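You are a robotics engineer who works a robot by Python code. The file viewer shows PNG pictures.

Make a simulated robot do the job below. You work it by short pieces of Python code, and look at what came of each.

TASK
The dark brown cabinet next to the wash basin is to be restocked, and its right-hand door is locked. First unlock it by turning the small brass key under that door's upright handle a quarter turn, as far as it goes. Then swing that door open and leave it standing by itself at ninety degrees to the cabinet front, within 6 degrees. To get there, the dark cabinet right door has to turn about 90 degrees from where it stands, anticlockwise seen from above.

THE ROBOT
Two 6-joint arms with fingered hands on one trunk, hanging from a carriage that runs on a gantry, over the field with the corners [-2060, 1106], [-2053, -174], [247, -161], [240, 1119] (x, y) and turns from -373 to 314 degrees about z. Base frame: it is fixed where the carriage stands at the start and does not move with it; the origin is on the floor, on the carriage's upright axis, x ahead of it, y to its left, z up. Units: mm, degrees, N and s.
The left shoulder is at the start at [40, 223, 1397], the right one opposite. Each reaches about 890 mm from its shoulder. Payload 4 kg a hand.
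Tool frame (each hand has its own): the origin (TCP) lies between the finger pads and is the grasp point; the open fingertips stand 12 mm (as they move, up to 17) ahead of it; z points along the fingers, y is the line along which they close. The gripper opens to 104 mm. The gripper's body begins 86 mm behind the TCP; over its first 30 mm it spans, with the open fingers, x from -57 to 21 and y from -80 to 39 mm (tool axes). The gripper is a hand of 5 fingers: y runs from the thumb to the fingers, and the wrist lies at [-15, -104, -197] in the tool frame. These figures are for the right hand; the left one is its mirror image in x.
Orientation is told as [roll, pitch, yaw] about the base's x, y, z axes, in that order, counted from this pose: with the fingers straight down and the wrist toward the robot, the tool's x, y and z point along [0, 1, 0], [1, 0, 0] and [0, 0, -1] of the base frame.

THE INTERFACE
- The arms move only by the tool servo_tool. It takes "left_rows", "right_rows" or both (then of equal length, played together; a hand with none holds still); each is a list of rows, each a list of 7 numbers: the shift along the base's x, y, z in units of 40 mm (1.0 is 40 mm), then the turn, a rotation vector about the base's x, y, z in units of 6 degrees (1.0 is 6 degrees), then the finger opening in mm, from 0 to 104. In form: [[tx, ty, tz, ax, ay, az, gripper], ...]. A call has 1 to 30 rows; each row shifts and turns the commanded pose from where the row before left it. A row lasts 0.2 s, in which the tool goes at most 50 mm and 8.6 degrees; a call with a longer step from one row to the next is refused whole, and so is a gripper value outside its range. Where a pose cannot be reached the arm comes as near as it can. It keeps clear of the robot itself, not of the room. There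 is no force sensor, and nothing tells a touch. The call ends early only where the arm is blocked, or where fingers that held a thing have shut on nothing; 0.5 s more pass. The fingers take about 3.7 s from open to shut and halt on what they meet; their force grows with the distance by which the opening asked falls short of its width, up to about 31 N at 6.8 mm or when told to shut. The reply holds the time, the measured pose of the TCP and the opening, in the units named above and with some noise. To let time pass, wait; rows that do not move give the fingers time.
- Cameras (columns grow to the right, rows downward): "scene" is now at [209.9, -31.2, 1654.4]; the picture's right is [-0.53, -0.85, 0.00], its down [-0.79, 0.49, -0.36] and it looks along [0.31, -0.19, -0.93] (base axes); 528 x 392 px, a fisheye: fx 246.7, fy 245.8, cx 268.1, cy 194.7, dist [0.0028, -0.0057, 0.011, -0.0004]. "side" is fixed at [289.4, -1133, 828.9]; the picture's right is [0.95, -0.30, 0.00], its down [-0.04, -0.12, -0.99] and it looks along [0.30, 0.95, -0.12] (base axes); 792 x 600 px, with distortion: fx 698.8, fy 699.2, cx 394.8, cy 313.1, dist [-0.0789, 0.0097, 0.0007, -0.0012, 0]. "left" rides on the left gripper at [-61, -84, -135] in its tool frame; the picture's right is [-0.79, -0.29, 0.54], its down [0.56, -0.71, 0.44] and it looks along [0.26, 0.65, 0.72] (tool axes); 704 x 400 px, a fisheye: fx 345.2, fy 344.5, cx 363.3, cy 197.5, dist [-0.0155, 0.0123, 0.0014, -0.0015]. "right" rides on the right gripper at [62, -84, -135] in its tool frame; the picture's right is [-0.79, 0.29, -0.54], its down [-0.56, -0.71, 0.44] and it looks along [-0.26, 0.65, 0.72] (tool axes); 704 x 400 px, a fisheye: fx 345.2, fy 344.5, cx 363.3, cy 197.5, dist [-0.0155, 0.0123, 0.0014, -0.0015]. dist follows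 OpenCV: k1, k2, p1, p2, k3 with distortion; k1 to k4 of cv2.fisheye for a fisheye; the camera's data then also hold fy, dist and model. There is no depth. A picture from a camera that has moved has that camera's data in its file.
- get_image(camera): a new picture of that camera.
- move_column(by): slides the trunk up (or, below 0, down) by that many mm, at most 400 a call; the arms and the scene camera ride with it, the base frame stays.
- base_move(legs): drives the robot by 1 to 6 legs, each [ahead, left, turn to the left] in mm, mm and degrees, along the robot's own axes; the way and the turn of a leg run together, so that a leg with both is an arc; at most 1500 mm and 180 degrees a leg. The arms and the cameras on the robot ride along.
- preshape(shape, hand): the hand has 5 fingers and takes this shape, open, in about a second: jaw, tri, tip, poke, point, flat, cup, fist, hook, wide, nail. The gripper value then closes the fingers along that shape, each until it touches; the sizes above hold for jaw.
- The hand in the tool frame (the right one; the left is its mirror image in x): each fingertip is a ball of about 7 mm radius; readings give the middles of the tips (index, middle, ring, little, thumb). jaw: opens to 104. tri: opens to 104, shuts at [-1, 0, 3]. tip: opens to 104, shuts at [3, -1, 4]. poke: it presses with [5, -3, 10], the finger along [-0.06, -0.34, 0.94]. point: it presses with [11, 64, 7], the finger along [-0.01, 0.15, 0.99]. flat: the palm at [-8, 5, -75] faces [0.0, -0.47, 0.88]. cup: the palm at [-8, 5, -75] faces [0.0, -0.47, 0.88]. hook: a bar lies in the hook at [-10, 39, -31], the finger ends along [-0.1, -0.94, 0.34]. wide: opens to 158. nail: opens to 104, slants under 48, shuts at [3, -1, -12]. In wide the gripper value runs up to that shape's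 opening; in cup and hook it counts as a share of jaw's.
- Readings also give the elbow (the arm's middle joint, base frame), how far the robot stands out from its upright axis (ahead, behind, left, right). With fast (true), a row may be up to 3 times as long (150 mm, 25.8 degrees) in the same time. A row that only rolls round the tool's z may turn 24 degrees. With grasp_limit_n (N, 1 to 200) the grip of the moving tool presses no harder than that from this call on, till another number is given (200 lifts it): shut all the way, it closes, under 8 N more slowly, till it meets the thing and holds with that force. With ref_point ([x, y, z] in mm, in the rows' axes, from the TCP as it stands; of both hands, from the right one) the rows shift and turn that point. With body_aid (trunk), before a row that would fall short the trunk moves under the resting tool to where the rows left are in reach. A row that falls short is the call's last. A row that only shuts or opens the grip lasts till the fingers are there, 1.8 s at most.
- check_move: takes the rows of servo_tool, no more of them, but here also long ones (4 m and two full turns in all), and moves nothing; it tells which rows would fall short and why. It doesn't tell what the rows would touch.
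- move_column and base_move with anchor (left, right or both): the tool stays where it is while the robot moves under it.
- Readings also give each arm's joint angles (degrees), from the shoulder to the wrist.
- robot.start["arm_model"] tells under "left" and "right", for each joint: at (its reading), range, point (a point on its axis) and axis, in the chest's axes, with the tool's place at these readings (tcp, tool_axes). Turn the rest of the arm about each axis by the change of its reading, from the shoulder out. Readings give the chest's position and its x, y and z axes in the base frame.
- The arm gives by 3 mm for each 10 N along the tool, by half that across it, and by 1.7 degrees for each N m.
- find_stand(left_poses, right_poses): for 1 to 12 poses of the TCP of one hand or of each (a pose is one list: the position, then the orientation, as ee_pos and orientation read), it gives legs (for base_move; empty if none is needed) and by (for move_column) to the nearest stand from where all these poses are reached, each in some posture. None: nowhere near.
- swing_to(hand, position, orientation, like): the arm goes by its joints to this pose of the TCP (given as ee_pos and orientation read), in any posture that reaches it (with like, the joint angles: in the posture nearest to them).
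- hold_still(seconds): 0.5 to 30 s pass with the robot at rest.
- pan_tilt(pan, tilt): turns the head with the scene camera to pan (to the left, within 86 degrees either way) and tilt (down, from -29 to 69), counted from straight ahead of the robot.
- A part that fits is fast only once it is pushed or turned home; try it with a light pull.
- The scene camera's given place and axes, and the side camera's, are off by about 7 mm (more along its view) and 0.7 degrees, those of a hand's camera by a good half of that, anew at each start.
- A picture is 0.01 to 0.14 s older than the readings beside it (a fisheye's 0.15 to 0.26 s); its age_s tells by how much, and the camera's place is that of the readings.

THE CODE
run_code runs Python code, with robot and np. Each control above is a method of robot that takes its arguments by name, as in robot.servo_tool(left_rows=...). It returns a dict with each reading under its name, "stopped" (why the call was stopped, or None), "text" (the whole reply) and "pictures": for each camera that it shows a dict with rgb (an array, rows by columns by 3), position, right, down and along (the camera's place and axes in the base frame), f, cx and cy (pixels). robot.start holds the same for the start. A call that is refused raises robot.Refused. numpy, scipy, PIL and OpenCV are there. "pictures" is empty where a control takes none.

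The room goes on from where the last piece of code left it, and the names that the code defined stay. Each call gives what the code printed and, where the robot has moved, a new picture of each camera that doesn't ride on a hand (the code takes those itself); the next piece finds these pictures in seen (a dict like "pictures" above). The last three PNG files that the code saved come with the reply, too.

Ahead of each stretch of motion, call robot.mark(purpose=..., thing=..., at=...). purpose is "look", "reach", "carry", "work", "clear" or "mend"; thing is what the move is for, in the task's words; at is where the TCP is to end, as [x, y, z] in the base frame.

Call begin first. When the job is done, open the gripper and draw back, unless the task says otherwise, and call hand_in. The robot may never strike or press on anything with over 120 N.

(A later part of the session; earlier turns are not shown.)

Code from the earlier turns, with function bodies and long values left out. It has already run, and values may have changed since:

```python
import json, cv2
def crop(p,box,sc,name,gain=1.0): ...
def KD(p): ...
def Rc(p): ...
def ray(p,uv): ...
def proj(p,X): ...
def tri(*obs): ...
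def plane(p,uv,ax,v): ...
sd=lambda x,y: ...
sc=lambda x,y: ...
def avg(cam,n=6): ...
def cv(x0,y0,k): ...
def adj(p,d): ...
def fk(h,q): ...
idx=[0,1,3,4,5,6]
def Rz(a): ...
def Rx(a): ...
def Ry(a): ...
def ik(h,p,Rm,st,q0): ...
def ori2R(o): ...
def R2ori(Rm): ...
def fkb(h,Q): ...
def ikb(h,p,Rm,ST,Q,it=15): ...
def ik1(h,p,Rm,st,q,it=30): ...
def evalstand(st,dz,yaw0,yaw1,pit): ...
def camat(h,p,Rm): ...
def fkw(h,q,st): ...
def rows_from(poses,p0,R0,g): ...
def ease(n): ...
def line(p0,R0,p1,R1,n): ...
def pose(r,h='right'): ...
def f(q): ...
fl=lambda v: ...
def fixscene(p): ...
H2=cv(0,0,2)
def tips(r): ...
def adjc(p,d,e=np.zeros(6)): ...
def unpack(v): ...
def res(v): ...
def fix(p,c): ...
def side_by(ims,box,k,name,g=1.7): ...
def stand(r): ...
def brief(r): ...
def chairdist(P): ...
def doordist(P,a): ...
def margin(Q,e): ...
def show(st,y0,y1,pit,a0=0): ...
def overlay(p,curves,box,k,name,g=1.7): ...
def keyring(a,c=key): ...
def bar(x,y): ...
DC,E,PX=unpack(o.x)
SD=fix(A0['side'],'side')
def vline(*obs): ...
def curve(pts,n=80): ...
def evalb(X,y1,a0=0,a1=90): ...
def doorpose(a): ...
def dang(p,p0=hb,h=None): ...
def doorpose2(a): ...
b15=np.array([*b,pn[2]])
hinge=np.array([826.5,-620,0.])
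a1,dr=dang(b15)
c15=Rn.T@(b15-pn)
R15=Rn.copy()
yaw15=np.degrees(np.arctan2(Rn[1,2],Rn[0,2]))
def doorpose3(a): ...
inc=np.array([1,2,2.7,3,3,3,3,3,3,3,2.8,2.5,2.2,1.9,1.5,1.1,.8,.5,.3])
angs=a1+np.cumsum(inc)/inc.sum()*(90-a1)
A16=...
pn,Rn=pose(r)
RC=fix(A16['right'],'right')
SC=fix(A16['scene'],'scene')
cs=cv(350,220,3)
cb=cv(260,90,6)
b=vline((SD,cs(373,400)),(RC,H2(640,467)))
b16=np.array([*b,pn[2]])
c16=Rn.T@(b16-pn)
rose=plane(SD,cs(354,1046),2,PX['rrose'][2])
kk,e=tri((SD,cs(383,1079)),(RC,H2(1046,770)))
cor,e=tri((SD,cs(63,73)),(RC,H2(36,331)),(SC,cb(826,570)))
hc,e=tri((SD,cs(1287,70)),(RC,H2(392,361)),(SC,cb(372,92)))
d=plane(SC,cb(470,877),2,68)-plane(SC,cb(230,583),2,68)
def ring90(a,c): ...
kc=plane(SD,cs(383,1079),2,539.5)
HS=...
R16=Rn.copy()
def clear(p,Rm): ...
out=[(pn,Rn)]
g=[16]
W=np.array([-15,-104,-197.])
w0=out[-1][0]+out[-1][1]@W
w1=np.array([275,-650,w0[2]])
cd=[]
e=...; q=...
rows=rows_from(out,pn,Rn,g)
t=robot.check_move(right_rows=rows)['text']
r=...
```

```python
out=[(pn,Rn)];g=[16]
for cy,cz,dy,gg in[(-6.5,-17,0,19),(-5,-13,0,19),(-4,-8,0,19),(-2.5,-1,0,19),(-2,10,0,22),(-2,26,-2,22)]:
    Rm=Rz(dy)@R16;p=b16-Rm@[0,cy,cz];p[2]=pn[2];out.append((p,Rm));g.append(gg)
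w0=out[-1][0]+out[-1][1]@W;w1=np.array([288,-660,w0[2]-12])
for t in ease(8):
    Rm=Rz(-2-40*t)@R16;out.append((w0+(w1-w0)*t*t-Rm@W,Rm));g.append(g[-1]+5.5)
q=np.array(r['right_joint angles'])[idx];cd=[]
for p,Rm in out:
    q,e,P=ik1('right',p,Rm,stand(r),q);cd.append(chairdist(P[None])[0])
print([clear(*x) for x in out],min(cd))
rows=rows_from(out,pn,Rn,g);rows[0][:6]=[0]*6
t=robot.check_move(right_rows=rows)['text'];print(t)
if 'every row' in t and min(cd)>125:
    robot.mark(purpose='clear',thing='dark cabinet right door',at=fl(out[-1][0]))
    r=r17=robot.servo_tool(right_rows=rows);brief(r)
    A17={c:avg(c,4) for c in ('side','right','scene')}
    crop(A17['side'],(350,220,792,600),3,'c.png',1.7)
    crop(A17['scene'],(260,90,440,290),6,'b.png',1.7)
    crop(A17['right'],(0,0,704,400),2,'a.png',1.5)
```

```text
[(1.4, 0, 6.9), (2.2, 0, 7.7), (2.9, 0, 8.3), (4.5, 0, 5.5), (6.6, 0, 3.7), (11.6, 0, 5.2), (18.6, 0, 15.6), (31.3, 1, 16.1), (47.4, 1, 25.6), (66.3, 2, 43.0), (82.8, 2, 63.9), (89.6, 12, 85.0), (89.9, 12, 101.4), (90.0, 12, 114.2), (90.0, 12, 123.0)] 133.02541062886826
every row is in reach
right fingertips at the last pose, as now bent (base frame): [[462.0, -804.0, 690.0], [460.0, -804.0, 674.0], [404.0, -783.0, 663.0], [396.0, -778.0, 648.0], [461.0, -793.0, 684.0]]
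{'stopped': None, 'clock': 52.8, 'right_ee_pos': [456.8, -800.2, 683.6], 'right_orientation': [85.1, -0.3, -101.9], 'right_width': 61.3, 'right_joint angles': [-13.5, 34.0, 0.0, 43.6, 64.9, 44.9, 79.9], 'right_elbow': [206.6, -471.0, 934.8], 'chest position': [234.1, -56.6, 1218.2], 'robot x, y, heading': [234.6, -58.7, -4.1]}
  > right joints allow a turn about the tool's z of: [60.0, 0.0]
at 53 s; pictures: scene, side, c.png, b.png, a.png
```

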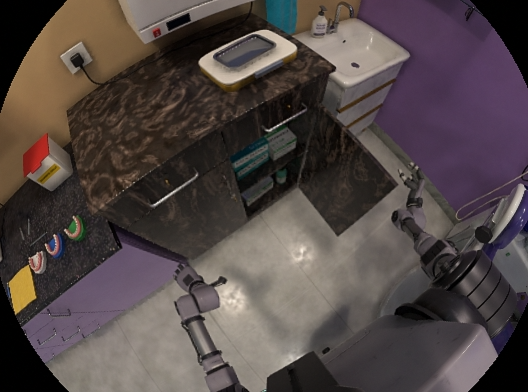

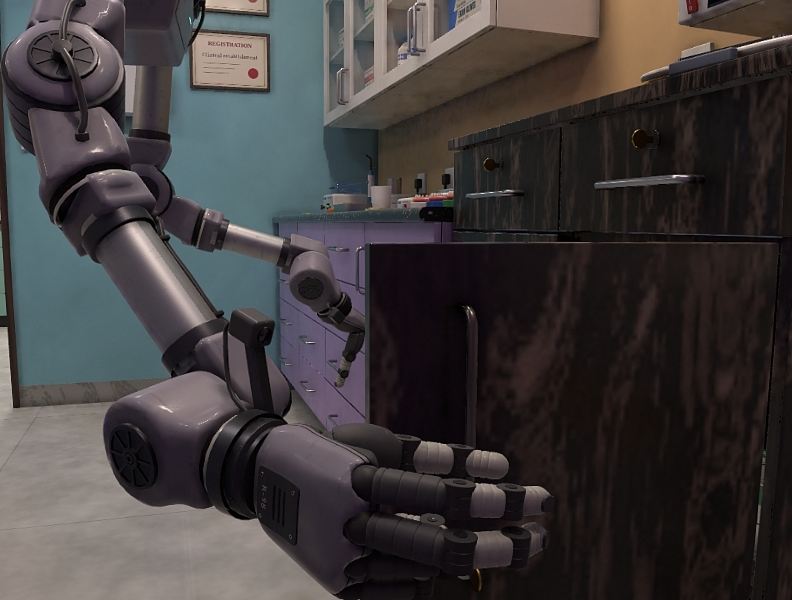

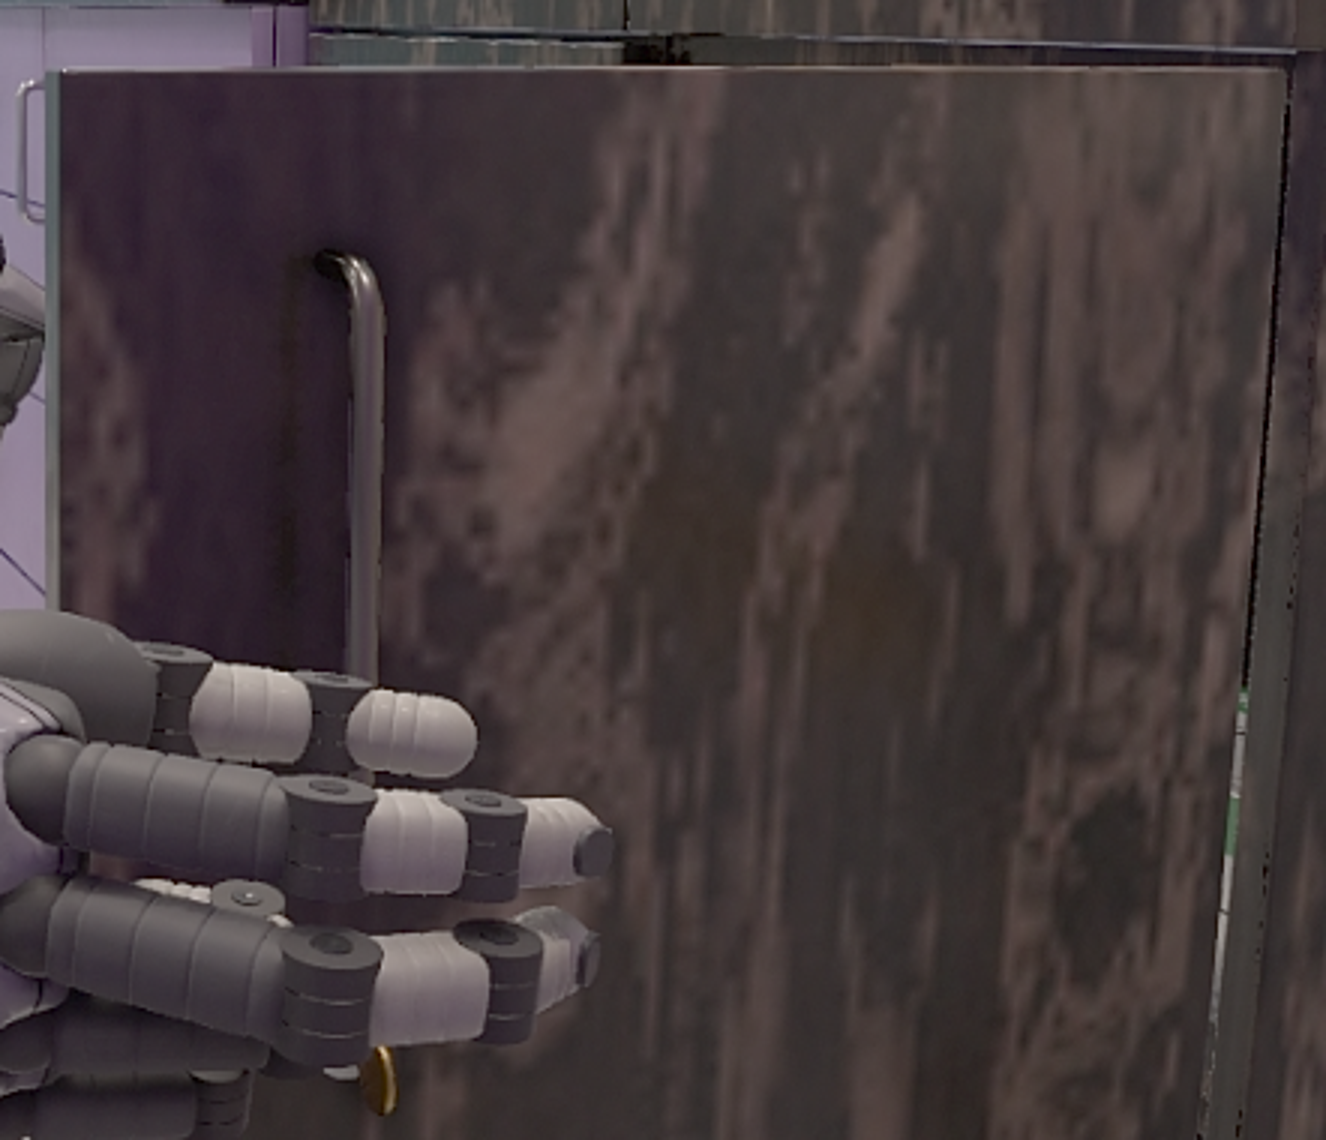

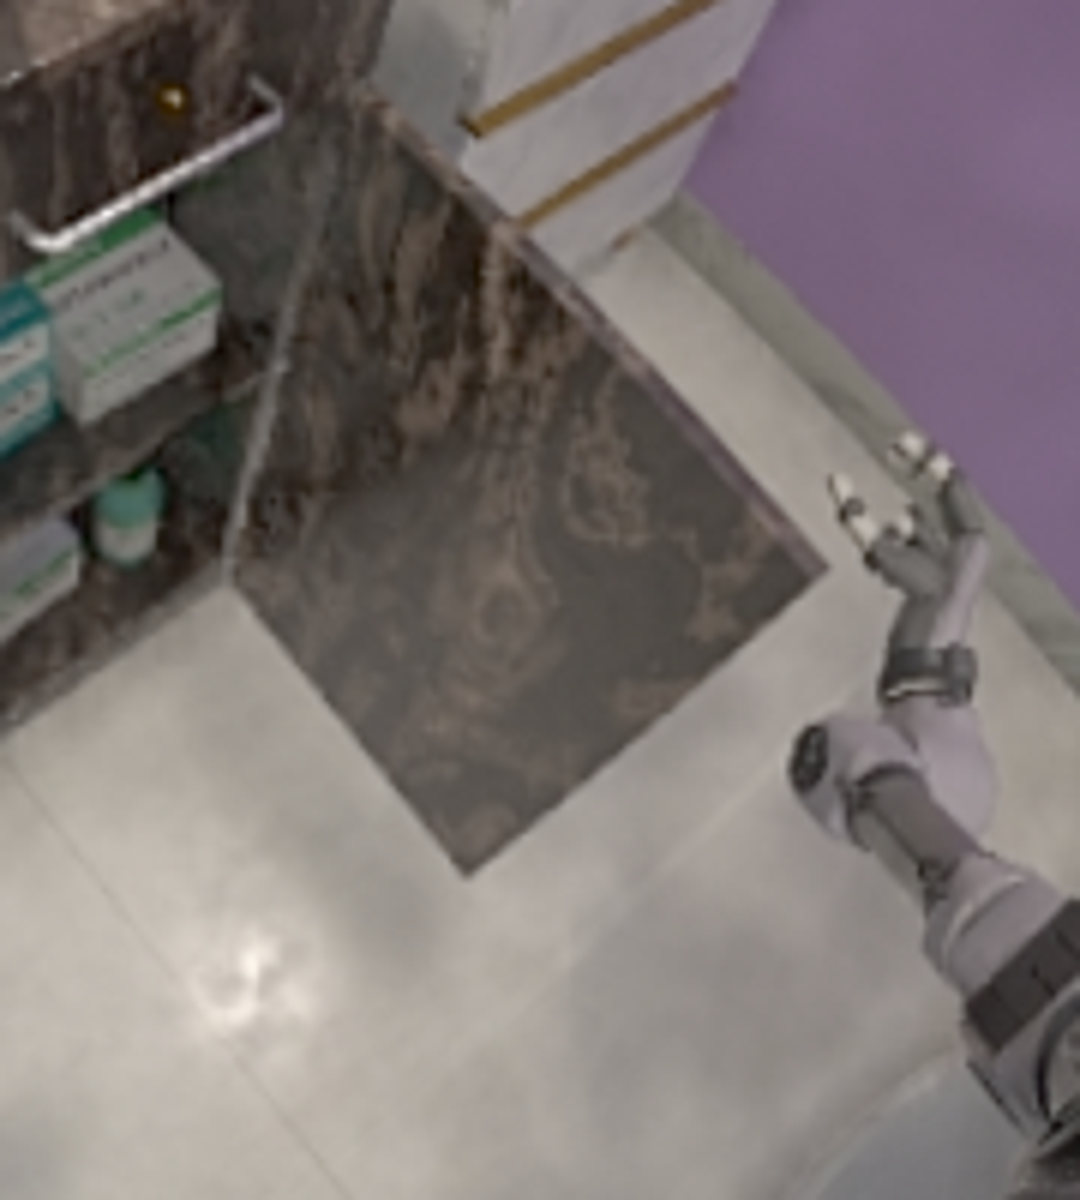

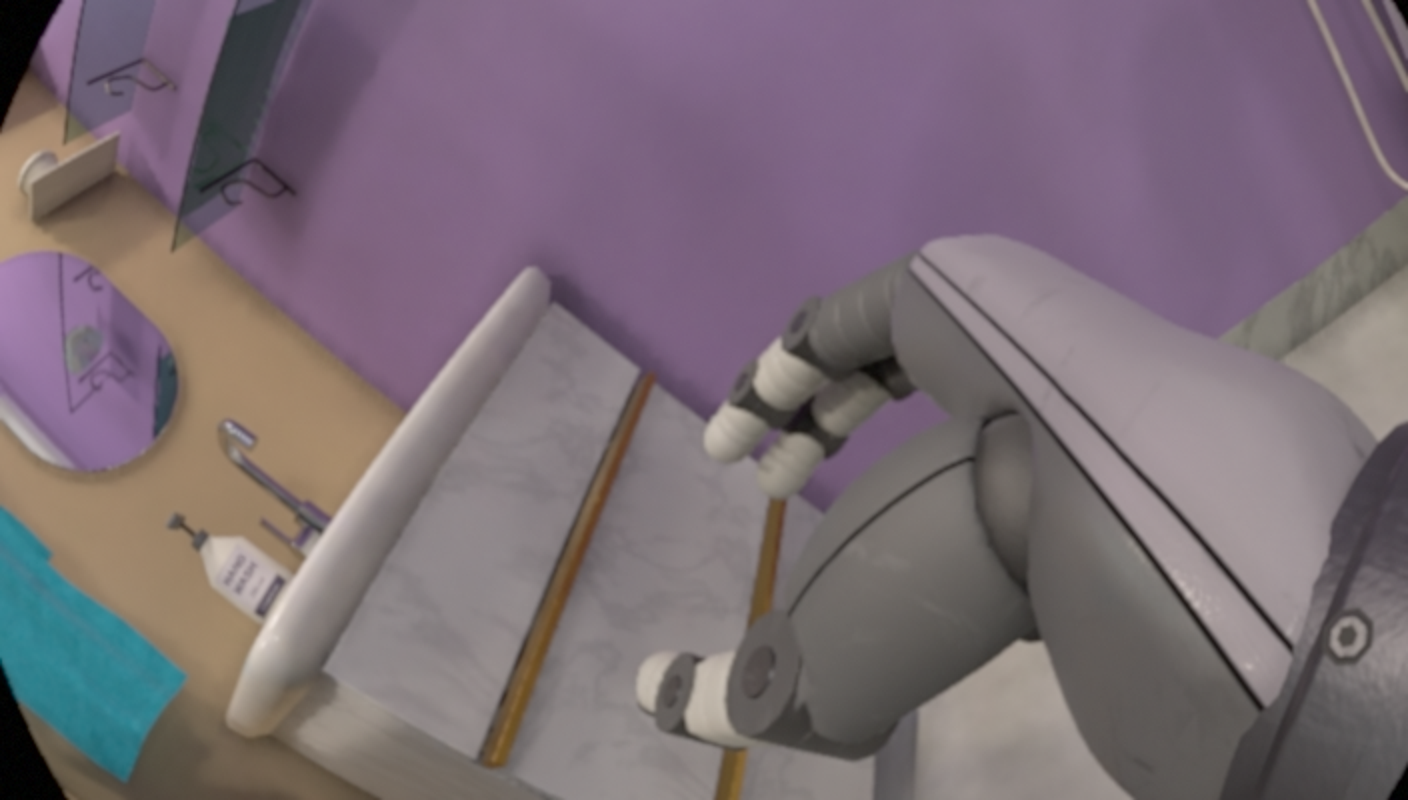

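```python
r=robot.hold_still(seconds=2)
A18={c:avg(c,4) for c in ('side','scene')}
def sh(a,b):
    f=lambda p:np.ascontiguousarray(p['rgb'][295:370,440:504].mean(2))
    return cv2.phaseCorrelate(f(a),f(b),cv2.createHanningWindow((64,75),cv2.CV_64F))[0]
pp=lambda a:proj(SD,hinge+Rz(a)@(b16-hinge))[0,0]
k=pp(.5)-pp(-.5)
print('px/deg',k,'on release',sh(A16['side'],A17['side'])[0]/k,'drift',sh(A17['side'],A18['side'])[0]/k)
print('angle',dang(b16)[0]+sh(A16['side'],A18['side'])[0]/k)
```

```text
px/deg 3.625196389728387 on release -0.4070423920326812 drift -0.005477131128491992
angle 89.4012555010864
at 55 s; pictures: scene, side
```

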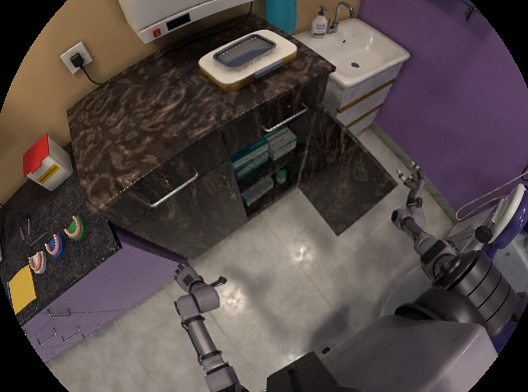

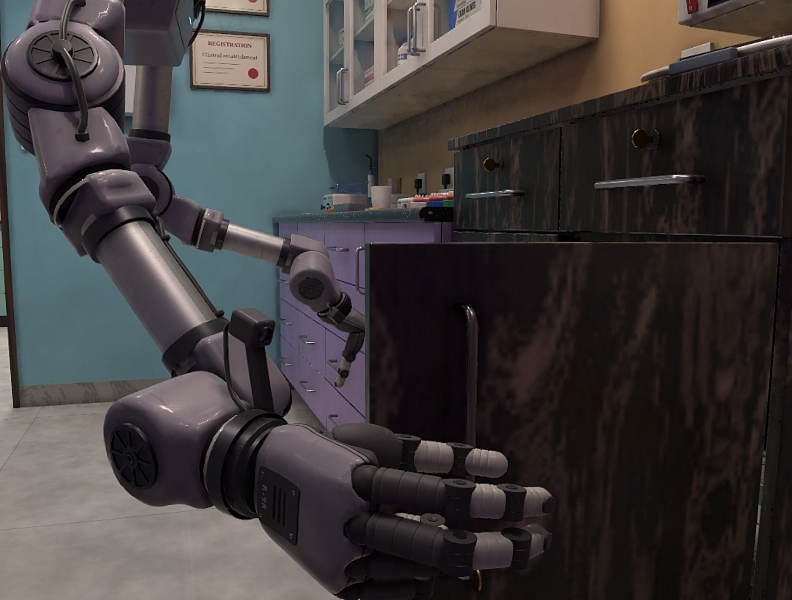

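Request:
hand_in()

```text
Handed in.
```

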